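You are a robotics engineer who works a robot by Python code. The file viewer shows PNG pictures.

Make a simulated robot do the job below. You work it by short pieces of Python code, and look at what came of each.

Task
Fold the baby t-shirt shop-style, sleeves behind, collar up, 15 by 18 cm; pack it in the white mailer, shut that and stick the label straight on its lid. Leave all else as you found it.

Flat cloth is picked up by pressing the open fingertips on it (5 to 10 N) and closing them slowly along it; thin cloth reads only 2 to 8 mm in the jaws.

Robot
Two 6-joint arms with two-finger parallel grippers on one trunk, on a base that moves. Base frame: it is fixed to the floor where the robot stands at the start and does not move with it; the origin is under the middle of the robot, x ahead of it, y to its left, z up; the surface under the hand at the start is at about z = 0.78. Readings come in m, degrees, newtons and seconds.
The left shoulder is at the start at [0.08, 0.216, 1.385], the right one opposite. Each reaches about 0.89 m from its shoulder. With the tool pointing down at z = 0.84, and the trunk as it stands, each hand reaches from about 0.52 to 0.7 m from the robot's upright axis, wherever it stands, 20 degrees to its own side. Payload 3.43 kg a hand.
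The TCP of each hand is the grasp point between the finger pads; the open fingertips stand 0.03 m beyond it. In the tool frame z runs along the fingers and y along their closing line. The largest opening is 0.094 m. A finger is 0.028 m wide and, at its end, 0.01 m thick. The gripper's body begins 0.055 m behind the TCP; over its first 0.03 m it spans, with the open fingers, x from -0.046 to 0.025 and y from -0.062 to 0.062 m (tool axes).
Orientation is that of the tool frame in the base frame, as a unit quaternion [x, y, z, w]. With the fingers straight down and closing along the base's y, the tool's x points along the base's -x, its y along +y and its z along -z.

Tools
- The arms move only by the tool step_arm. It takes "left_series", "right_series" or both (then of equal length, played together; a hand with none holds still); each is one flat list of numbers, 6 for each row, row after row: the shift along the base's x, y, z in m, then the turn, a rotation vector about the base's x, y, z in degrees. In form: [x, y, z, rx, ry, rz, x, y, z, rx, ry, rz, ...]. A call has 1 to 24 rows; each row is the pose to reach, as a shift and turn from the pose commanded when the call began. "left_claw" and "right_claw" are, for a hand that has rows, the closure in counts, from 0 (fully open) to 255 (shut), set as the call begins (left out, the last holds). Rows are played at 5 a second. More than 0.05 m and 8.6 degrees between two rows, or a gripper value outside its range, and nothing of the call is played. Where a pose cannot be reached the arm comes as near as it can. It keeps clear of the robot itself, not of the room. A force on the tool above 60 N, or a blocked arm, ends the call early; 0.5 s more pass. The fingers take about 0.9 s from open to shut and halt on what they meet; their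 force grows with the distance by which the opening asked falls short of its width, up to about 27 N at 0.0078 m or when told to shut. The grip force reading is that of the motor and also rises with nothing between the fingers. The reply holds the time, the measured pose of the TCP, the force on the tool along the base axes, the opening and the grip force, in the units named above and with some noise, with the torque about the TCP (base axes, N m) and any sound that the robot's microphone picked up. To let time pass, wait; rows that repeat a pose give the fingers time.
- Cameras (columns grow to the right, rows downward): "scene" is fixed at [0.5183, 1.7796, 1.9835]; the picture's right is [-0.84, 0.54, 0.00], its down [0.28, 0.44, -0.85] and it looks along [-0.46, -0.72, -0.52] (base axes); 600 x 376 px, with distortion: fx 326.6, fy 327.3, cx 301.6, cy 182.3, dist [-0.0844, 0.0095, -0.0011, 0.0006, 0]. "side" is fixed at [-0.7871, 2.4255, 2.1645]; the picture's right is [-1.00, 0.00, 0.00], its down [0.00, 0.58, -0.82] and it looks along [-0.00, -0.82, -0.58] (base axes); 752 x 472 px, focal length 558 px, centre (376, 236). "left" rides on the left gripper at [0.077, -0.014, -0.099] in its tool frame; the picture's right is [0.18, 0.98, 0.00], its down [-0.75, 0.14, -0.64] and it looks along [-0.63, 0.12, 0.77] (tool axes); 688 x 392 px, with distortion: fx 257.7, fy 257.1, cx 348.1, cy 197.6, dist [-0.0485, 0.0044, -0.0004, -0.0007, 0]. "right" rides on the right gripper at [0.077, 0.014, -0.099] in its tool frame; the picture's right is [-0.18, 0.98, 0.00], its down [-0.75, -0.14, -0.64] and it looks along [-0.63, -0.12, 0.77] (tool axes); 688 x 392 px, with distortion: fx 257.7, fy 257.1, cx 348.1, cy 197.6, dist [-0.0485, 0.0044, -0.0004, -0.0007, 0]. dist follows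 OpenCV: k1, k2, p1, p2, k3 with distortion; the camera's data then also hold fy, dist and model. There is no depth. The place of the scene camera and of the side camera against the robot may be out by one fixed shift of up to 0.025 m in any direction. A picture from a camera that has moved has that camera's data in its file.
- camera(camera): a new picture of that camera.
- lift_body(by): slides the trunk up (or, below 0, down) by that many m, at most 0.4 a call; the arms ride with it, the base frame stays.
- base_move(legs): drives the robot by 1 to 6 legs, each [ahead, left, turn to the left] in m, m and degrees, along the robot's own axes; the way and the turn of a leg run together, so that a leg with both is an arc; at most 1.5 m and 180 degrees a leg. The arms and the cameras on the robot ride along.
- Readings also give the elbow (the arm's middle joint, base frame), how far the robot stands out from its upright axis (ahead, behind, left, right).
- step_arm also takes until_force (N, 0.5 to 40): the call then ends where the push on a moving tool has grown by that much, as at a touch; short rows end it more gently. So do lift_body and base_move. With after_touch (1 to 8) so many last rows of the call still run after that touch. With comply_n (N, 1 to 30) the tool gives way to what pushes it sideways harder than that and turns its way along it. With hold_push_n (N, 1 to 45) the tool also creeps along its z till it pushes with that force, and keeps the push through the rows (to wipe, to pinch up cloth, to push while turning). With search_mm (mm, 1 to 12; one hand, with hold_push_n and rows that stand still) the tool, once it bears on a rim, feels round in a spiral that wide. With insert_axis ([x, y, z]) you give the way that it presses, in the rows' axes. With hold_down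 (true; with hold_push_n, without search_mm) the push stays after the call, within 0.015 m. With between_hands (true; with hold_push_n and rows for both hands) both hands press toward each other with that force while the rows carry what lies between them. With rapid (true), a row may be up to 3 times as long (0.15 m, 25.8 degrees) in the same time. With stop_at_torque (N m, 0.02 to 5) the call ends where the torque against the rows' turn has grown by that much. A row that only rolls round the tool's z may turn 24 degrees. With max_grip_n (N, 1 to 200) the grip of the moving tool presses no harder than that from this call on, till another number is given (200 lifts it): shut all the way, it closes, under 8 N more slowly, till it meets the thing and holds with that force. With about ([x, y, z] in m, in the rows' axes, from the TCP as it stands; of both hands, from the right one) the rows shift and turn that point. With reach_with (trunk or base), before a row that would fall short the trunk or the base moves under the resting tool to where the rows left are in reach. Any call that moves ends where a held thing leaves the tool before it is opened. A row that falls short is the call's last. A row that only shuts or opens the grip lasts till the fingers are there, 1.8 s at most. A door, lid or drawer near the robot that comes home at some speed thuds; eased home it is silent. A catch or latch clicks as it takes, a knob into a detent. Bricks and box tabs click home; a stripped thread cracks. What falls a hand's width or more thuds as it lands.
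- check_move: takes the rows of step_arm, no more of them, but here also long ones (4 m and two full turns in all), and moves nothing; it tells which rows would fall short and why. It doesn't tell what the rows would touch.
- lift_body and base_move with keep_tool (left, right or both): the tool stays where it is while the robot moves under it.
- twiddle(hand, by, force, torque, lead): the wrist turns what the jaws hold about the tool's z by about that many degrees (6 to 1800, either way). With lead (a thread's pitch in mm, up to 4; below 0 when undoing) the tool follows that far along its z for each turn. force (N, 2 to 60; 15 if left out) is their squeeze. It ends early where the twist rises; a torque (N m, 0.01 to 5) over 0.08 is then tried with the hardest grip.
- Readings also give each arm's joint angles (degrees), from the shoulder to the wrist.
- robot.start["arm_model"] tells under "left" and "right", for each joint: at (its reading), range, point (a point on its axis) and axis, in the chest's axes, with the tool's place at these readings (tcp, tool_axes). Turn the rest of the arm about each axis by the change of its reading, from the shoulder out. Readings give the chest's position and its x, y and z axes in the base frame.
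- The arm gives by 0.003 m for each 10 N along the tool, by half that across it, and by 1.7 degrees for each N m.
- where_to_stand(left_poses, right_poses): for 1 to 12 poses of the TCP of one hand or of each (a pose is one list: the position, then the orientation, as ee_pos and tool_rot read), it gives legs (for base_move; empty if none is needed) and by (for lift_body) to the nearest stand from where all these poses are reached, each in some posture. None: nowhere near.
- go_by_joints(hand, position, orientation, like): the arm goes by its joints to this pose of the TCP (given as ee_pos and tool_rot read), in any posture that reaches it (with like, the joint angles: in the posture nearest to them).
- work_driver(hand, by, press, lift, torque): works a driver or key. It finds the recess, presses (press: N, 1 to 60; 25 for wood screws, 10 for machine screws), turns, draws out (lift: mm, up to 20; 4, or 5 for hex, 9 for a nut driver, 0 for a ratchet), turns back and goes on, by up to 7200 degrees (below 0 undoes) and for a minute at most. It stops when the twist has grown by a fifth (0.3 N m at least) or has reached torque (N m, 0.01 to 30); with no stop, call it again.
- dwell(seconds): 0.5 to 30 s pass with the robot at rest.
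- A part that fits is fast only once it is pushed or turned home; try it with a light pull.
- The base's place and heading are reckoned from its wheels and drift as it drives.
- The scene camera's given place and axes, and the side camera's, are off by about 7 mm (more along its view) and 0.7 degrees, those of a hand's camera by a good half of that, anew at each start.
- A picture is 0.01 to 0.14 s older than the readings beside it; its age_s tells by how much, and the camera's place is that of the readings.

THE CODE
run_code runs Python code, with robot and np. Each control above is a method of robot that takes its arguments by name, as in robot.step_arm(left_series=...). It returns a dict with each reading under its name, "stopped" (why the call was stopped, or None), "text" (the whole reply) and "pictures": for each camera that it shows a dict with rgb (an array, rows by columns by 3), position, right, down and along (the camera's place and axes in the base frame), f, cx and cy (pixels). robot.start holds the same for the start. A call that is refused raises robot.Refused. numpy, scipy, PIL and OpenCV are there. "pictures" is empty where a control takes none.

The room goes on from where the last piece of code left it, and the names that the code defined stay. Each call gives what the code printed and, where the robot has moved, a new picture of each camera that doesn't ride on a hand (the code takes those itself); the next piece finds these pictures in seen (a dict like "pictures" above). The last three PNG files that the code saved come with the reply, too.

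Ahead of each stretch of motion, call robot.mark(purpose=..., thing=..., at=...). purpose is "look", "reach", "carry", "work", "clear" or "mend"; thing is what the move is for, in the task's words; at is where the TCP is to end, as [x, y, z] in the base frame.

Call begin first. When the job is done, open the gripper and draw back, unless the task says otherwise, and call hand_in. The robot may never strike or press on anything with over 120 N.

Request:
begin()

```text
The code runs in /workdir/runs/start0.
time_s: 0.0
left_ee_pos: [0.4554, -0.0718, 0.9575]
left_tool_rot: [0.0, 1.0, 0.0, 0.0]
left_wrist_force: [0.0, 0.0, 0.0]
left_wrist_torque: [0.0, 0.0, 0.0]
left_grip_width: 0.0941
left_grasp_force: 0.1
left_joint angles: [-37.5, 21.8, 0.0, 93.2, 0.0, -115.0, 37.4]
left_elbow: [0.214, 0.113, 1.062]
right_ee_pos: [0.4219, -0.4551, 0.8915]
right_tool_rot: [0.0, 1.0, 0.0, 0.001]
right_wrist_force: [0.0, 0.0, 0.0]
right_wrist_torque: [0.0, 0.0, 0.0]
right_grip_width: 0.0941
right_grasp_force: 0.1
right_joint angles: [35.0, 10.6, 0.0, 97.1, 0.1, -107.6, -35.0]
right_elbow: [0.164, -0.275, 1.036]
trunk travel left (down, up): [-0.716, 0.124]
robot x, y, heading: [-0.0019, -0.0019, 0.1]
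stands out: [0.51, 0.33, 0.31, 0.52]
chest position: [0.0003, -0.0002, 1.3849]
chest axes: [[1.0, 0.0, -0.0002], [0.0, 1.0, 0.0001], [0.0002, -0.0001, 1.0]]
at 0 s; pictures: scene, side
```

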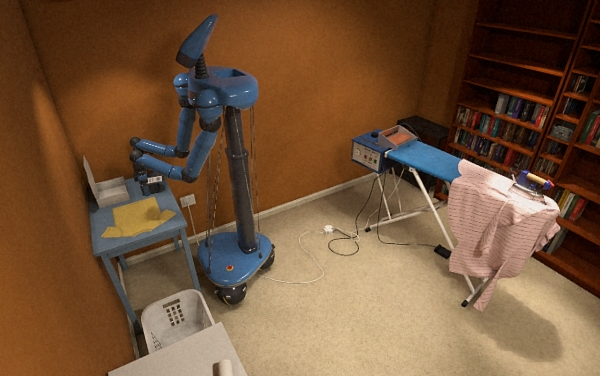

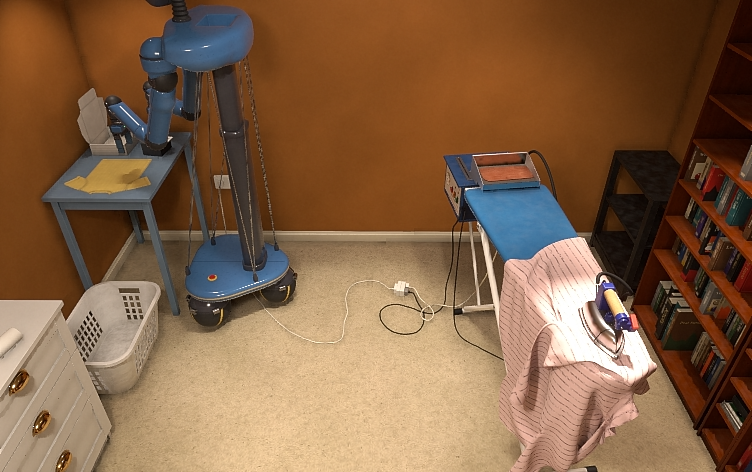

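```python
import cv2, json
from PIL import Image
print(robot.start.keys())
print(robot.start['arm_model'])
P={}
for c in ['scene','side','left','right']:
    r=robot.camera(camera=c)
    p=r['pictures'][c]; P[c]=p
    print(c,{k:v for k,v in p.items() if k!='rgb'})
def up(a,s): return cv2.resize(a,None,fx=s,fy=s,interpolation=cv2.INTER_CUBIC)
Image.fromarray(up(P['left']['rgb'],2)).save('l.png')
Image.fromarray(up(P['right']['rgb'],2)).save('r.png')
a=up(P['scene']['rgb'][130:280,60:220],5); b=up(P['side']['rgb'][70:220,30:210],5)
Image.fromarray(np.hstack([a,b])).save('s.png')
```

```text
dict_keys(['stopped', 'text', 'time_s', 'left_ee_pos', 'left_tool_rot', 'left_wrist_force', 'left_wrist_torque', 'left_grip_width', 'left_grasp_force', 'left_joint angles', 'left_elbow', 'right_ee_pos', 'right_tool_rot', 'right_wrist_force', 'right_wrist_torque', 'right_grip_width', 'right_grasp_force', 'right_joint angles', 'right_elbow', 'trunk travel left (down, up)', 'robot x, y, heading', 'stands out', 'chest position', 'chest axes', 'pictures', 'arm_model'])
{'left': {'at': [-37.45, 21.81, 0.0, 93.15, 0.0, -114.95, 37.42], 'range': [[-107.0, 107.0], [-66.0, 124.0], [0.0, 0.0], [2.0, 147.0], [-164.0, 164.0], [-115.0, 115.0], [-172.0, 172.0]], 'point': [[0.0797, 0.2158, 0.1021], [0.0797, 0.2158, 0.0002], [0.1118, 0.1912, -0.1007], [0.214, 0.113, -0.3225], [0.2995, 0.0475, -0.3132], [0.4549, -0.0716, -0.222], [0.4549, -0.0716, -0.292]], 'axis': [[-0.0002, 0.0001, 1.0], [-0.6081, -0.7939, 0.0], [0.0, 0.0, 0.0], [-0.6081, -0.7939, 0.0], [-0.7196, 0.5512, -0.4222], [-0.6081, -0.7939, 0.0], [-0.0003, 0.0002, 1.0]], 'slides': [False, False, False, False, False, False, False], 'tcp': [0.455, -0.0716, -0.427], 'tool_axes': [[-1.0, 0.0005, -0.0003], [0.0005, 1.0, -0.0002], [0.0003, -0.0002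, -1.0]]}, 'right': {'at': [35.05, 10.62, 0.0, 97.06, 0.07, -107.62, -35.0], 'range': [[-107.0, 107.0], [-66.0, 124.0], [0.0, 0.0], [2.0, 147.0], [-164.0, 164.0], [-115.0, 115.0], [-172.0, 172.0]], 'point': [[0.0797, -0.2155, 0.1021], [0.0797, -0.2155, 0.0002], [0.0962, -0.227, -0.1066], [0.1643, -0.2748, -0.3491], [0.2527, -0.3368, -0.3535], [0.4212, -0.455, -0.2879], [0.4213, -0.4549, -0.3579]], 'axis': [[0.0002, -0.0001, -1.0], [-0.5742, -0.8187, 0.0], [0.0, 0.0, 0.0], [-0.5742, -0.8187, 0.0], [0.78, -0.5471, 0.3039], [-0.5739, -0.8189, -0.0013], [0.0017, 0.0003, -1.0]], 'slides': [False, False, False, False, False, False, False], 'tcp': [0.4215, -0.4549, -0.4929], 'tool_axes': [[-1.0, 0.0005, -0.0017], [0.0005, 1.0, 0.0003], [0.0017, 0.0003, -1.0]]}}
scene {'position': array([0.5183, 1.7796, 1.9835]), 'right': array([-0.8435,  0.5371,  0.    ]), 'down': array([ 0.2811,  0.4414, -0.8521]), 'along': array([-0.4577, -0.7188, -0.5233]), 'f': 326.6, 'cx': 301.6, 'cy': 182.3, 'fy': 327.3, 'dist': array([-0.0844,  0.0095, -0.0011,  0.0006,  0.    ]), 'model': 'radial', 'age_s': 0.077}
side {'position': array([-0.7871,  2.4255,  2.1645]), 'right': array([-1.   ,  0.003,  0.   ]), 'down': array([ 0.0017,  0.5753, -0.818 ]), 'along': array([-0.0025, -0.818 , -0.5753]), 'f': 557.5, 'cx': 376.0, 'cy': 236.0, 'age_s': 0.082}
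left {'position': array([ 0.3791, -0.0862,  1.0576]), 'right': array([-1.834e-01,  9.830e-01,  8.000e-04]), 'down': array([0.7545, 0.1403, 0.641 ]), 'along': array([ 0.6301,  0.1181, -0.7674]), 'f': 257.7, 'cx': 348.1, 'cy': 197.6, 'fy': 257.1, 'dist': array([-0.0485,  0.0044, -0.0004, -0.0007,  0.    ]), 'model': 'radial', 'age_s': 0.046}
right {'position': array([ 0.3442, -0.4404,  0.9907]), 'right': array([0.1849, 0.9827, 0.0013]), 'down': array([ 0.7535, -0.1425,  0.6418]), 'along': array([ 0.631 , -0.1177, -0.7668]), 'f': 257.7, 'cx': 348.1, 'cy': 197.6, 'fy': 257.1, 'dist': array([-0.0485,  0.0044, -0.0004, -0.0007,  0.    ]), 'model': 'radial', 'age_s': 0.024}
at 0 s; pictures: l.png, r.png, s.png
```

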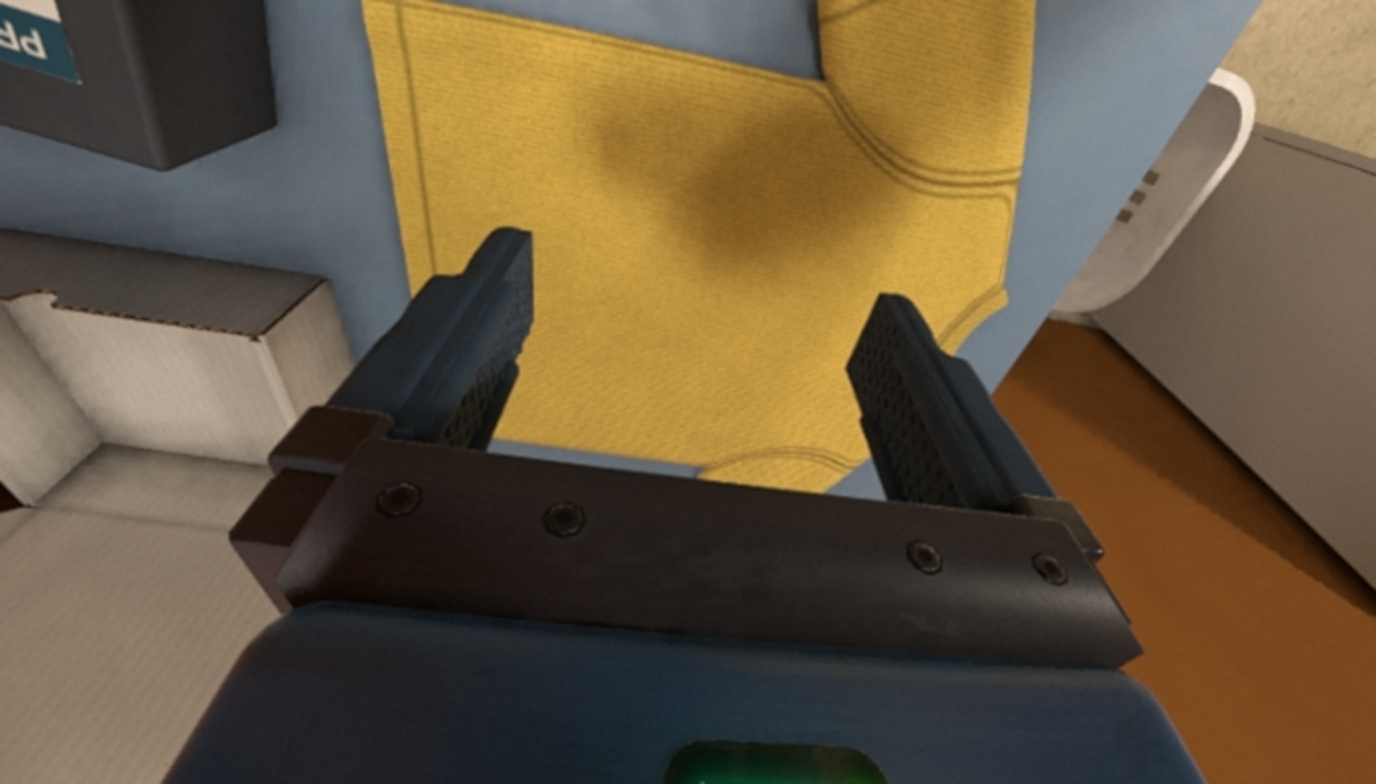

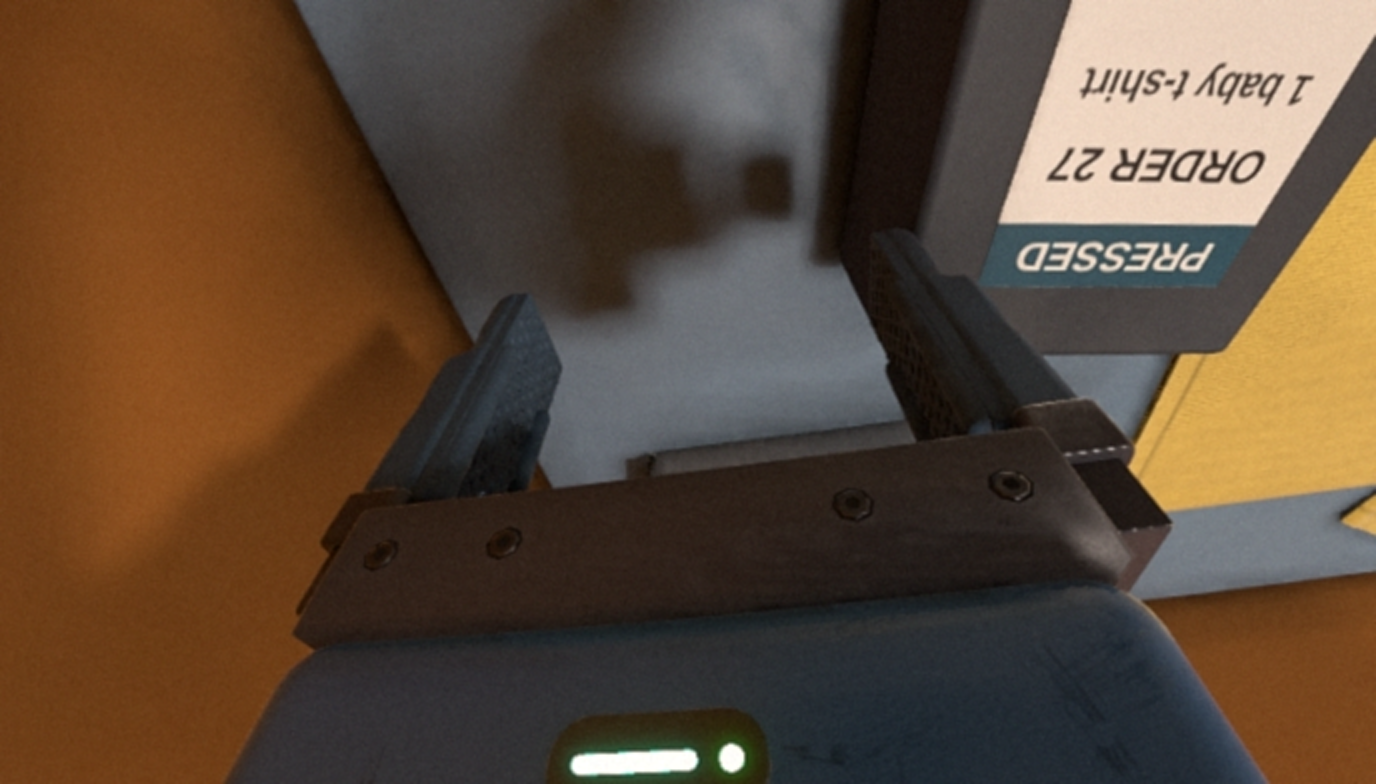

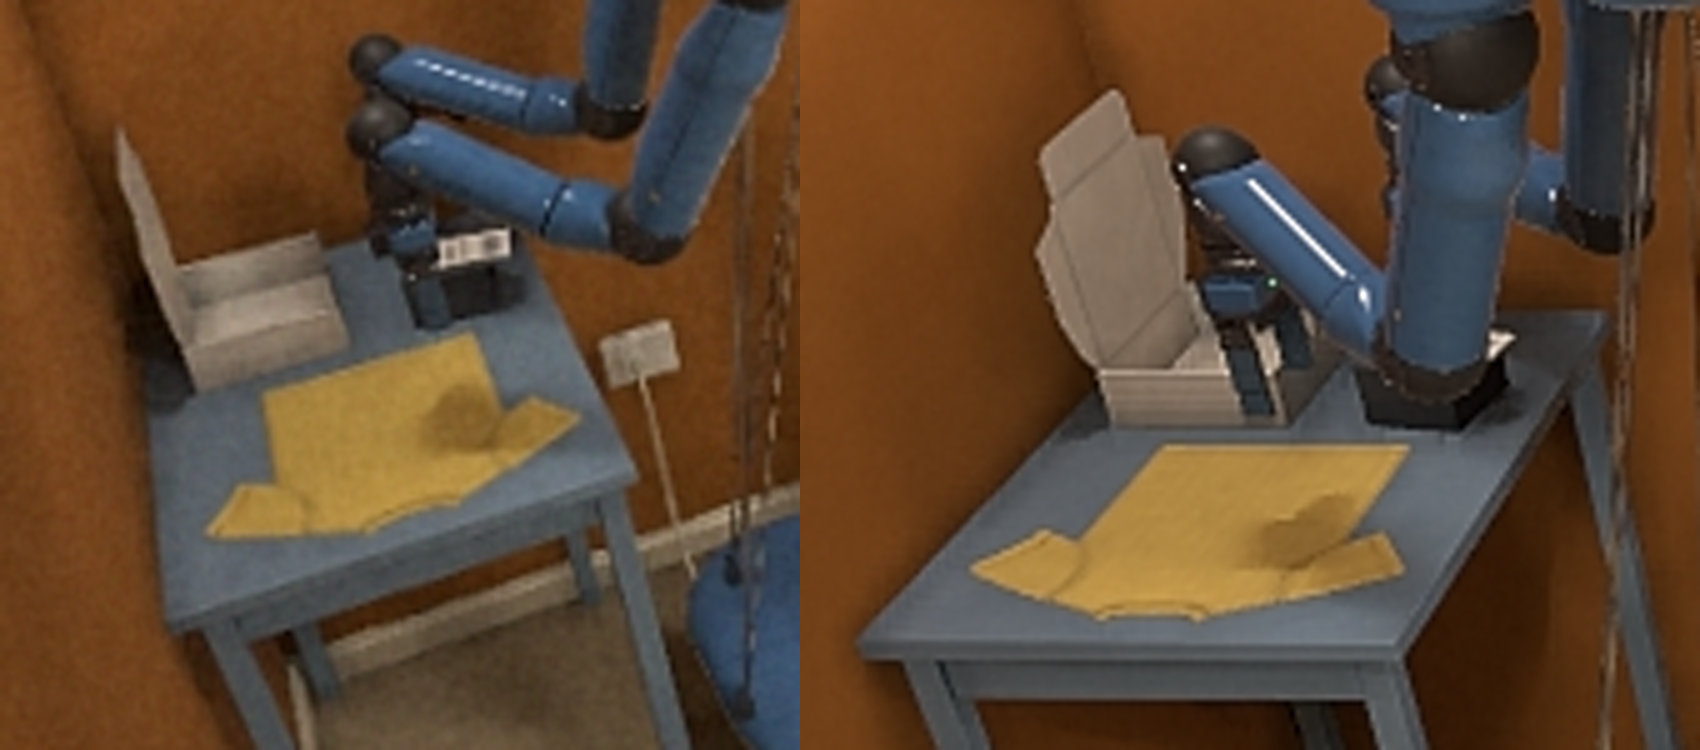

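```python
from scipy.spatial.transform import Rotation as Rot
from PIL import ImageDraw
np.set_printoptions(precision=4,suppress=True,linewidth=150)
def snap(c,n=1):
    ps=[robot.camera(camera=c)['pictures'][c] for _ in range(n)]
    p=dict(ps[-1]); p['rgb']=np.mean([q['rgb'].astype(np.float32) for q in ps],0).round().astype(np.uint8); return p
def KD(p):
    K=np.array([[p['f'],0,p['cx']],[0,p.get('fy',p['f']),p['cy']],[0,0,1.]]); D=np.array(p.get('dist',np.zeros(5)),float); return K,D
def RM(p):
    R=np.array([p['right'],p['down'],p['along']],float); u,s,vt=np.linalg.svd(R); return u@vt
def proj(p,X):
    X=np.asarray(X,float); sh=X.shape[:-1]; X=X.reshape(-1,3)
    K,D=KD(p); c=(X-p['position'])@RM(p).T
    z=np.maximum(c[:,2],1e-4); x=c[:,0]/z; y=c[:,1]/z; r2=x*x+y*y
    k=1+D[0]*r2+D[1]*r2**2+D[4]*r2**3
    xd=x*k+2*D[2]*x*y+D[3]*(r2+2*x*x); yd=y*k+D[2]*(r2+2*y*y)+2*D[3]*x*y
    uv=np.stack([K[0,0]*xd+K[0,2],K[1,1]*yd+K[1,2]],1); uv[(c[:,2]<1e-3)|(r2>6)]=-1e4
    return uv.reshape(*sh,2)
def ray(p,uv):
    K,D=KD(p); n=cv2.undistortPointsIter(np.array(uv,float).reshape(-1,1,2),K,D,None,None,(3,50,1e-9)).reshape(-1,2)
    d=np.c_[n,np.ones(len(n))]@RM(p); return d/np.linalg.norm(d,axis=1,keepdims=True)
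def bp(p,uv,z):
    d=ray(p,uv); t=(z-p['position'][2])/d[:,2]; return p['position']+d*t[:,None]
def tri(lst):
    A=np.zeros((3,3)); b=np.zeros(3); L=[]
    for p,uv in lst:
        d=ray(p,[uv])[0]; M=np.eye(3)-np.outer(d,d); A+=M; b+=M@p['position']; L.append((M,p['position']))
    X=np.linalg.solve(A,b); return X,[round(float(np.linalg.norm(M@(X-o))),4) for M,o in L]
def ortho(p,z,xr=(0.25,0.85),yr=(-0.55,0.35),res=0.001,grid=0.05):
    # top view: up=+x, left=+y
    xs=np.arange(xr[1],xr[0],-res); ys=np.arange(yr[1],yr[0],-res)
    X,Y=np.meshgrid(xs,ys,indexing='ij'); uv=proj(p,np.stack([X,Y,np.full_like(X,z)],-1)).astype(np.float32)
    im=cv2.remap(p['rgb'],uv[...,0],uv[...,1],cv2.INTER_CUBIC)
    if grid:
        ov=im.copy()
        for x in np.arange(np.ceil(xr[0]/grid)*grid,xr[1]+1e-9,grid):
            r=int(round((xr[1]-x)/res)); cv2.line(ov,(0,r),(im.shape[1],r),(0,255,255),1); cv2.putText(im,'%.2f'%x,(2,r-2),0,0.4,(255,255,255),1);cv2.putText(ov,'%.2f'%x,(2,r-2),0,0.4,(255,255,255),1)
        for y in np.arange(np.ceil(yr[0]/grid)*grid,yr[1]+1e-9,grid):
            c=int(round((yr[1]-y)/res)); cv2.line(ov,(c,0),(c,im.shape[0]),(0,255,255),1); cv2.putText(im,'%.2f'%y,(c+2,12),0,0.4,(255,255,255),1);cv2.putText(ov,'%.2f'%y,(c+2,12),0,0.4,(255,255,255),1)
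        im=cv2.addWeighted(ov,0.3,im,0.7,0)
    return im
def save(a,n): Image.fromarray(a).save(n)
P0={c:snap(c,12) for c in ['scene','side','left','right']}
save(np.vstack([ortho(P0['scene'],0.78),ortho(P0['side'],0.78)]),'o1.png')
save(np.vstack([ortho(P0['left'],0.78),ortho(P0['right'],0.78)]),'o2.png')
a=up(P0['scene']['rgb'][145:260,70:195],7); b=up(P0['side']['rgb'][80:195,60:200],7)
save(np.hstack([a,b]),'s.png')
```

```text
at 0 s; pictures: o1.png, o2.png, s.png
```

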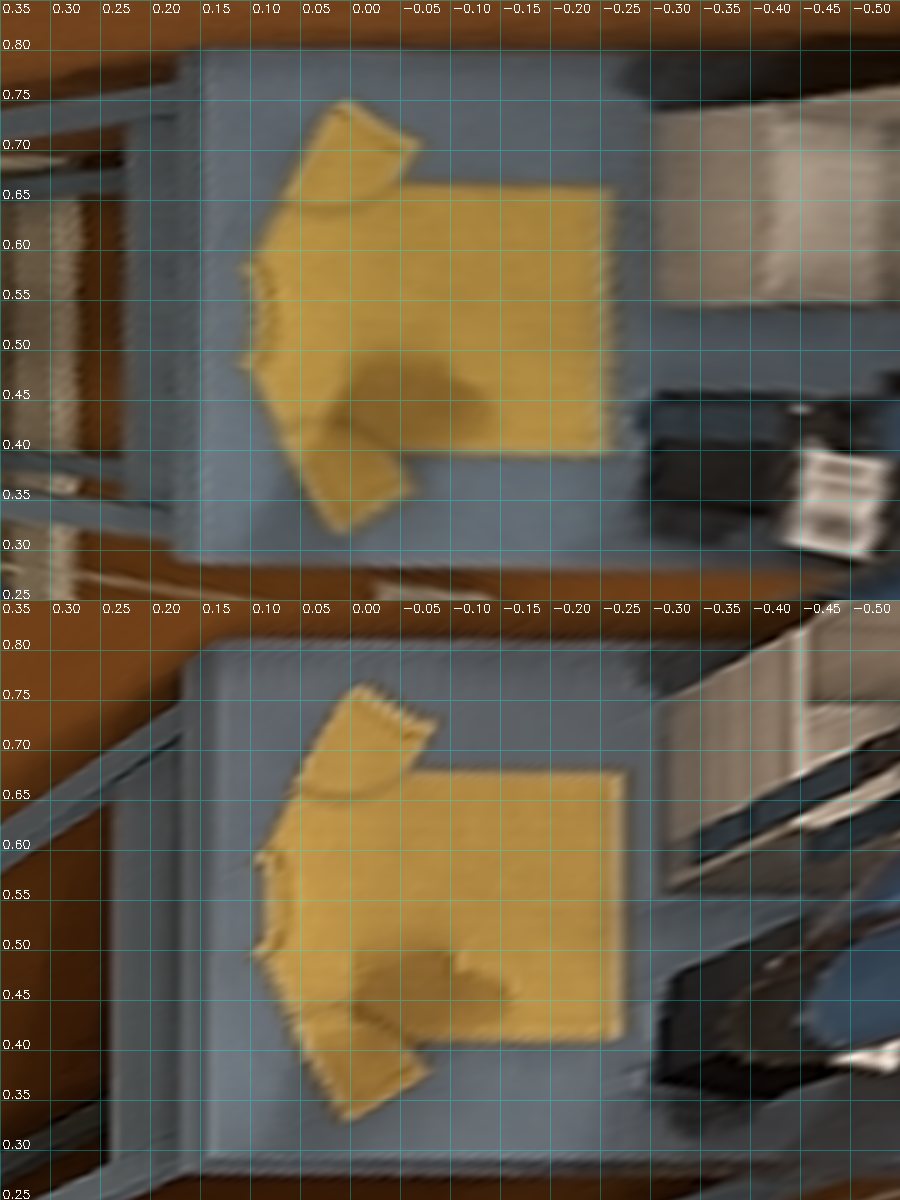

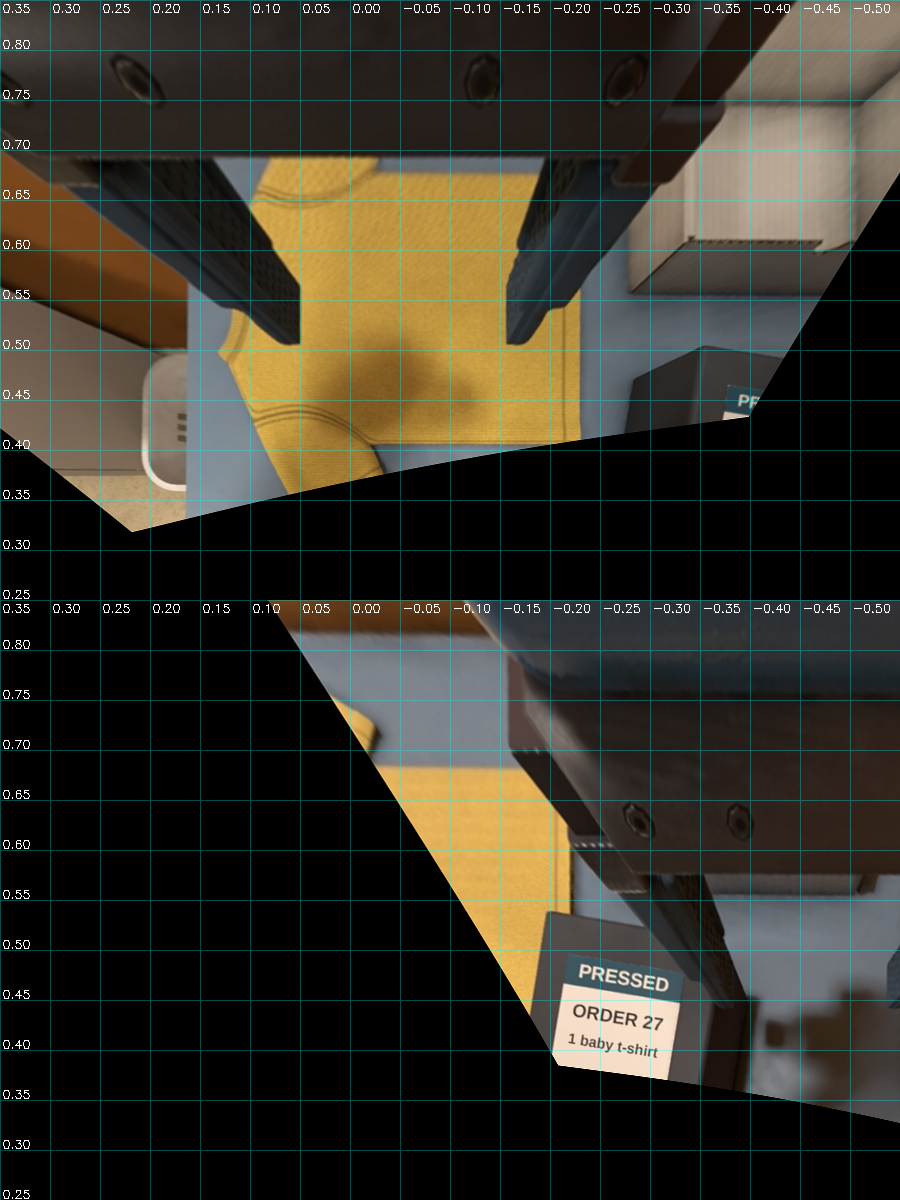

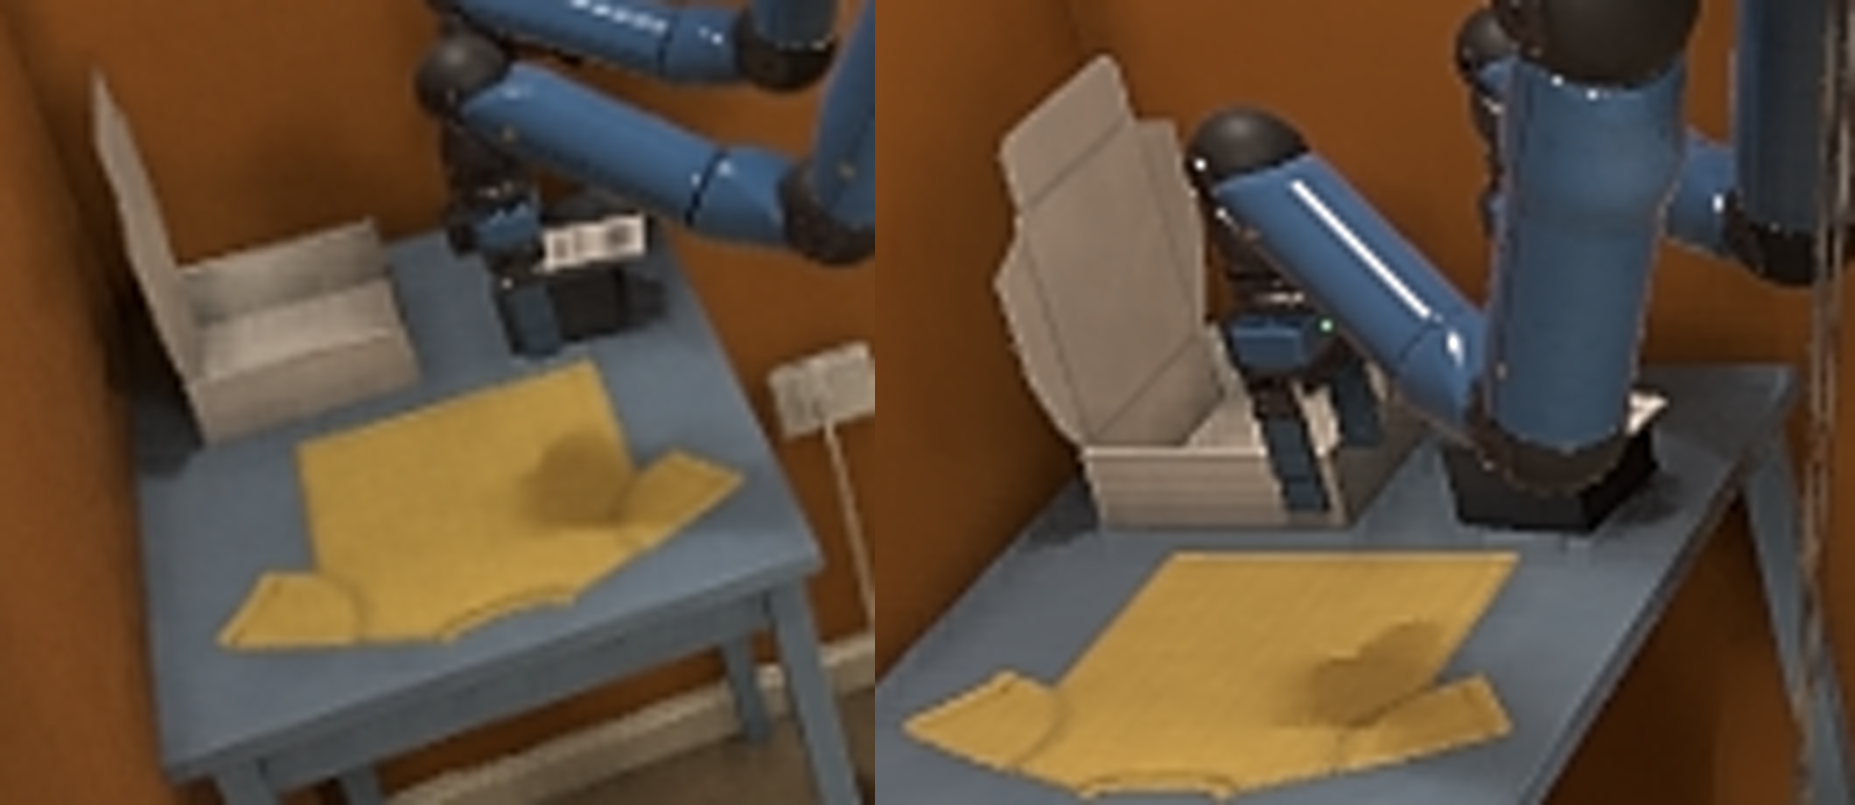

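```python
from scipy.optimize import least_squares
AM=robot.start['arm_model']
def fk(h,q,full=False):
    m=AM[h]; R=np.eye(3); t=np.zeros(3); pts=[]
    for i in range(7):
        a=np.array(m['axis'][i],float); p=np.array(m['point'][i],float)
        pts.append(R@p+t)
        if np.linalg.norm(a)<0.5: continue
        Ri=Rot.from_rotvec(a/np.linalg.norm(a)*np.radians(q[i]-m['at'][i])).as_matrix()
        t=R@(p-Ri@p)+t; R=R@Ri
    T=np.array(m['tool_axes']).T
    return (R@np.array(m['tcp'])+t, R@T, pts) if full else (R@np.array(m['tcp'])+t, R@T)
IDX=[0,1,3,4,5,6]
def ik(h,pos,R,q0=None,chest=(0,0,1.385),yaw=0):
    m=AM[h]; q0=np.array(m['at'] if q0 is None else q0,float); rg=np.array(m['range'])[IDX]
    Rz=Rot.from_euler('z',-yaw,degrees=True).as_matrix(); pos=Rz@(np.array(pos)-np.array(chest)); R=Rz@R
    def f(x):
        q=q0.copy(); q[IDX]=x; p,Rr=fk(h,q); return np.r_[(p-pos)*1000,Rot.from_matrix(Rr@R.T).as_rotvec()*200]
    s=least_squares(f,np.clip(q0[IDX],rg[:,0]+.01,rg[:,1]-.01),bounds=(rg[:,0],rg[:,1])); q=q0.copy(); q[IDX]=s.x
    return q,float(np.linalg.norm(s.fun))
R0=np.diag([-1.,1,-1])
def RR(yaw=0,ty=0,tx=0):
    # yaw about z first, then tilt about base y, then about base x
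    return (Rot.from_euler('x',tx,degrees=True)*Rot.from_euler('y',ty,degrees=True)*Rot.from_euler('z',yaw,degrees=True)).as_matrix()@R0
for cz in [1.385,1.45,1.505]:
  for h,y in [('left',0.03),('right',-0.21)]:
    for x in [0.35,0.42,0.53,0.6,0.67,0.74]:
        s=''
        for ty in [-45,-20,0,20,45]:
            q,e=ik(h,[x,y,0.812],RR(0,ty),chest=(0,0,cz)); s+=' %d:%s(%d)'%(ty,'ok' if e<1 else '--',q[5])
        print(cz,h,x,s)
save(up(P0['left']['rgb'][90:392,0:230],4),'l.png')
save(up(P0['side']['rgb'][82:162,70:150],12),'s.png')
save(up(P0['scene']['rgb'][148:215,76:170],12),'s2.png')
```

```text
1.385 left 0.35  -45:ok(-61) -20:ok(-78) 0:ok(-95) 20:ok(-109) 45:--(-114)
1.385 left 0.42  -45:ok(-54) -20:ok(-77) 0:ok(-94) 20:ok(-107) 45:ok(-110)
1.385 left 0.53  -45:ok(-48) -20:ok(-73) 0:ok(-88) 20:ok(-92) 45:--(-95)
1.385 left 0.6  -45:ok(-43) -20:ok(-67) 0:ok(-77) 20:--(-77) 45:--(-90)
1.385 left 0.67  -45:ok(-36) -20:ok(-55) 0:--(-60) 20:--(-71) 45:--(-84)
1.385 left 0.74  -45:--(-19) -20:--(-39) 0:--(-53) 20:--(-65) 45:--(-78)
1.385 right 0.35  -45:ok(-31) -20:ok(-70) 0:ok(-95) 20:ok(-113) 45:--(-114)
1.385 right 0.42  -45:ok(-36) -20:ok(-73) 0:ok(-95) 20:ok(-111) 45:--(-114)
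1.385 right 0.53  -45:ok(-40) -20:ok(-72) 0:ok(-91) 20:ok(-101) 45:--(-99)
1.385 right 0.6  -45:ok(-39) -20:ok(-69) 0:ok(-84) 20:--(-81) 45:--(-93)
1.385 right 0.67  -45:ok(-35) -20:ok(-61) 0:--(-62) 20:--(-74) 45:--(-87)
1.385 right 0.74  -45:ok(-24) -20:--(-41) 0:--(-56) 20:--(-68) 45:--(-81)
1.45 left 0.35  -45:ok(-53) -20:ok(-67) 0:ok(-84) 20:ok(-97) 45:ok(-103)
1.45 left 0.42  -45:ok(-45) -20:ok(-65) 0:ok(-82) 20:ok(-93) 45:--(-91)
1.45 left 0.53  -45:ok(-37) -20:ok(-60) 0:ok(-73) 20:--(-72) 45:--(-85)
1.45 left 0.6  -45:ok(-30) -20:ok(-52) 0:--(-55) 20:--(-67) 45:--(-81)
1.45 left 0.67  -45:--(-17) -20:--(-35) 0:--(-50) 20:--(-62) 45:--(-76)
1.45 left 0.74  -45:--(-14) -20:--(-32) 0:--(-45) 20:--(-57) 45:--(-70)
1.45 right 0.35  -45:ok(-21) -20:ok(-59) 0:ok(-83) 20:ok(-101) 45:ok(-112)
1.45 right 0.42  -45:ok(-25) -20:ok(-61) 0:ok(-83) 20:ok(-98) 45:--(-95)
1.45 right 0.53  -45:ok(-27) -20:ok(-60) 0:ok(-78) 20:ok(-75) 45:--(-89)
1.45 right 0.6  -45:ok(-25) -20:ok(-55) 0:ok(-65) 20:--(-70) 45:--(-84)
1.45 right 0.67  -45:ok(-18) -20:ok(-35) 0:--(-52) 20:--(-65) 45:--(-79)
1.45 right 0.74  -45:--(-7) -20:--(-32) 0:--(-47) 20:--(-60) 45:--(-73)
1.505 left 0.35  -45:ok(-46) -20:ok(-57) 0:ok(-73) 20:ok(-85) 45:--(-84)
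1.505 left 0.42  -45:ok(-38) -20:ok(-55) 0:ok(-71) 20:ok(-77) 45:--(-82)
1.505 left 0.53  -45:ok(-27) -20:ok(-47) 0:--(-50) 20:--(-63) 45:--(-77)
1.505 left 0.6  -45:--(-17) -20:--(-31) 0:--(-46) 20:--(-59) 45:--(-73)
1.505 left 0.67  -45:--(-13) -20:--(-28) 0:--(-43) 20:--(-55) 45:--(-68)
1.505 left 0.74  -45:--(-11) -20:--(-26) 0:--(-39) 20:--(-51) 45:--(-64)
1.505 right 0.35  -45:ok(-12) -20:ok(-49) 0:ok(-73) 20:ok(-90) 45:--(-88)
1.505 right 0.42  -45:ok(-15) -20:ok(-51) 0:ok(-73) 20:ok(-86) 45:--(-86)
1.505 right 0.53  -45:ok(-15) -20:ok(-48) 0:ok(-64) 20:--(-66) 45:--(-80)
1.505 right 0.6  -45:ok(-10) -20:ok(-39) 0:--(-48) 20:--(-62) 45:--(-76)
1.505 right 0.67  -45:--(-1) -20:--(-28) 0:--(-44) 20:--(-57) 45:--(-71)
1.505 right 0.74  -45:--(-5) -20:--(-26) 0:--(-41) 20:--(-53) 45:--(-66)
at 0 s; pictures: l.png, s.png, s2.png
```

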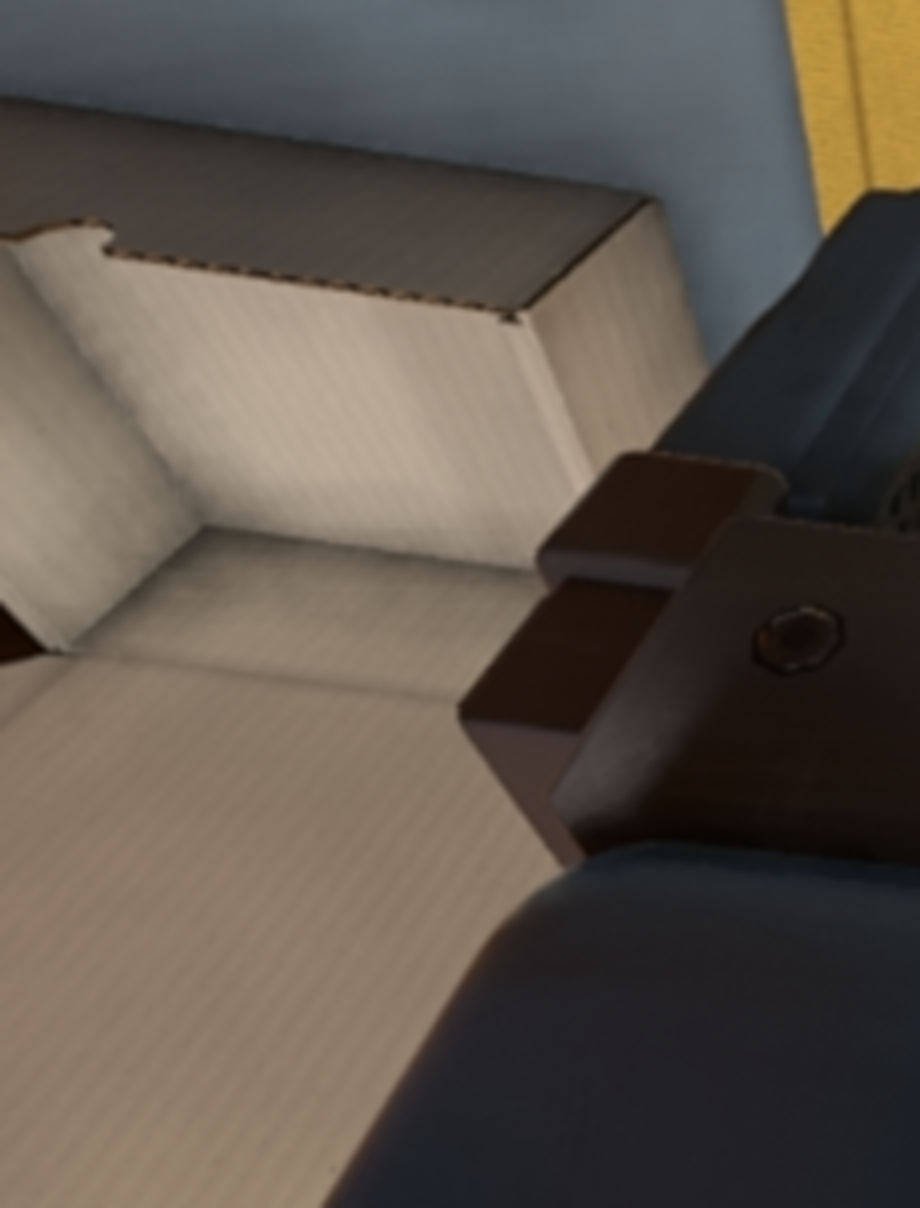

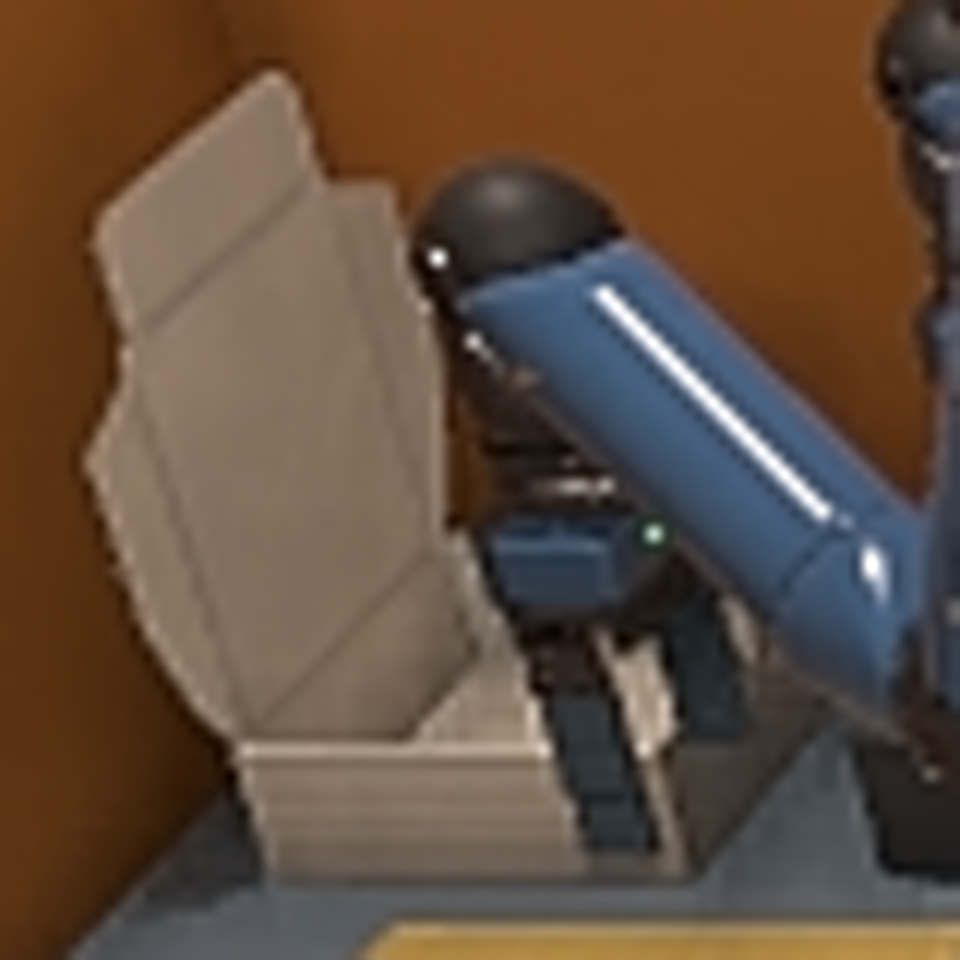

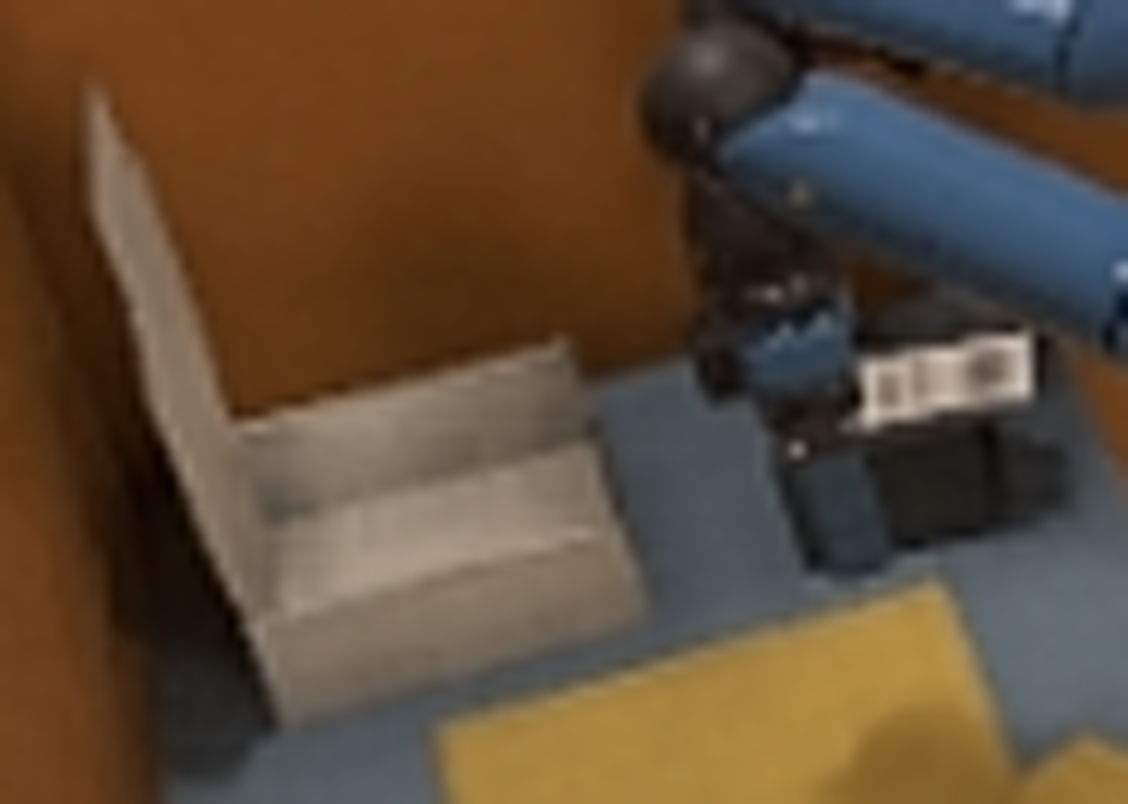

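```python
L=P0['left']; S=P0['side']; C=P0['scene']; Rr=P0['right']
def px(u,v,s,o=(0,0)): return ((u+.5)/s-.5+o[0],(v+.5)/s-.5+o[1])
ZT=0.78
def vert(p,uv,xy):
    d=ray(p,[uv])[0]; o=p['position']; t=np.dot(np.array(xy)-o[:2],d[:2])/np.dot(d[:2],d[:2]); return o+t*d
def onplane(p,uv,ax,val):
    d=ray(p,[uv])[0]; o=p['position']; return o+d*(val-o[ax])/d[ax]
b=bp(L,[px(660,200,4,(0,90))],ZT)[0]; print('near-left bottom',b,'top',vert(L,px(527,315,4,(0,90)),b[:2]))
print('front bottom',bp(L,[px(2,98,4,(0,90))],ZT))
b2=bp(L,[px(205,525,4,(0,90))],ZT+.003)[0]; print('far right inner bottom',b2,'hinge',vert(L,px(68,652,4,(0,90)),b2[:2]))
print(bp(L,[px(530,568,4,(0,90))],ZT+.003))
for uv in [(105,250),(510,315),(100,222),(20,240)]: print(uv,onplane(L,px(*uv,4,(0,90)),0,0.558))
print('right cam box bottom',bp(Rr,[px(628,460,2),px(652,455,2),px(905,422,2)],ZT))
o=(70,82)
for n,uv in [('nl bottom',(690,880)),('fl bottom',(275,880))]: print(n,bp(S,[px(*uv,12,o)],ZT))
for n,uv in [('hingeL',(243,745)),('frontL top',(655,748)),('lid L',(132,348))]: print(n,onplane(S,px(*uv,12,o),1,-0.315))
for n,uv in [('hingeR',(440,550)),('lid R',(322,178))]: print(n,onplane(S,px(*uv,12,o),1,-0.55))
for n,uv in [('tuck L',(92,225))]: print(n,onplane(S,px(*uv,12,o),1,-0.32))
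for n,uv in [('tuck R',(283,62))]: print(n,onplane(S,px(*uv,12,o),1,-0.545))
for n,uv in [('flap L',(85,462))]: print(n,[onplane(S,px(*uv,12,o),1,y) for y in (-0.26,-0.25)])
for n,uv in [('flap R',(385,185))]: print(n,[onplane(S,px(*uv,12,o),1,y) for y in (-0.59,-0.6)])
# label
print('label corner',tri([(L,px(80,82,2)),(Rr,px(1218,288,2))]))
print('block corner',tri([(L,px(165,168,2)),(Rr,px(1228,350,2))]))
print('block bottom',bp(L,[px(276,124,2)],ZT))
```

```text
near-left bottom [ 0.5577 -0.2778  0.78  ] top [ 0.5576 -0.2779  0.8429]
front bottom [[ 0.5557 -0.4715  0.78  ]]
far right inner bottom [ 0.7402 -0.5045  0.783 ] hinge [ 0.7421 -0.5029  0.8458]
[[ 0.7395 -0.3747  0.783 ]]
(105, 250) [ 0.558  -0.3867  0.8406]
(510, 315) [ 0.558  -0.282   0.8434]
(100, 222) [ 0.558  -0.3983  0.8294]
(20, 240) [ 0.558  -0.4075  0.8414]
right cam box bottom [[ 0.5592 -0.5223  0.78  ]
 [ 0.5577 -0.5071  0.78  ]
 [ 0.5584 -0.3612  0.78  ]]
nl bottom [[ 0.5597 -0.3147  0.78  ]]
fl bottom [[ 0.7479 -0.3152  0.78  ]]
hingeL [ 0.7425 -0.315   0.8471]
frontL top [ 0.5587 -0.315   0.8454]
lid L [ 0.735  -0.315   1.0348]
hingeR [ 0.7497 -0.55    0.836 ]
lid R [ 0.7528 -0.55    1.0206]
tuck L [ 0.738  -0.32    1.0882]
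tuck R [ 0.7521 -0.545   1.0775]
flap L [array([ 0.7402, -0.26  ,  1.0061]), array([ 0.7345, -0.25  ,  1.0104])]
flap R [array([ 0.745 , -0.59  ,  1.0018]), array([ 0.7501, -0.6   ,  0.9979])]
label corner (array([ 0.4417, -0.2978,  0.8564]), [0.0005, 0.0005])
block corner (array([ 0.4699, -0.2808,  0.8543]), [0.0002, 0.0002])
block bottom [[ 0.4706 -0.2835  0.78  ]]
at 0 s; pictures: none, as the robot has not moved
```

```python
a=up(S['rgb'][120:340,30:320],4); save(a,'s.png')
save(up(C['rgb'][160:350,70:300],5),'s2.png')
save(np.hstack([ortho(S,0.0,(-0.5,1.0),(-0.9,0.6),0.002,0.1),ortho(S,0.2,(-0.5,1.0),(-0.9,0.6),0.002,0.1)]),'o1.png')
def Q(R): return list(Rot.from_matrix(R).as_quat())
Lp=[[0.36,0.0,0.812]+Q(RR(-63)),[0.57,0.0,0.815]+Q(RR(-117,25)),[0.725,0.0,0.812]+Q(RR(-117)),[0.5,0.0,0.82]+Q(RR(-63,-30))]
Rp=[[0.425,-0.21,0.812]+Q(RR(90)),[0.51,-0.21,0.815]+Q(RR(90,25)),[0.66,-0.21,0.812]+Q(RR(90)),[0.57,-0.21,0.82]+Q(RR(90,-30))]
print(robot.where_to_stand(left_poses=Lp,right_poses=Rp)['text'])
```

```text
legs: None
by: None
at 0 s; pictures: scene, side, s.png, s2.png, o1.png
```

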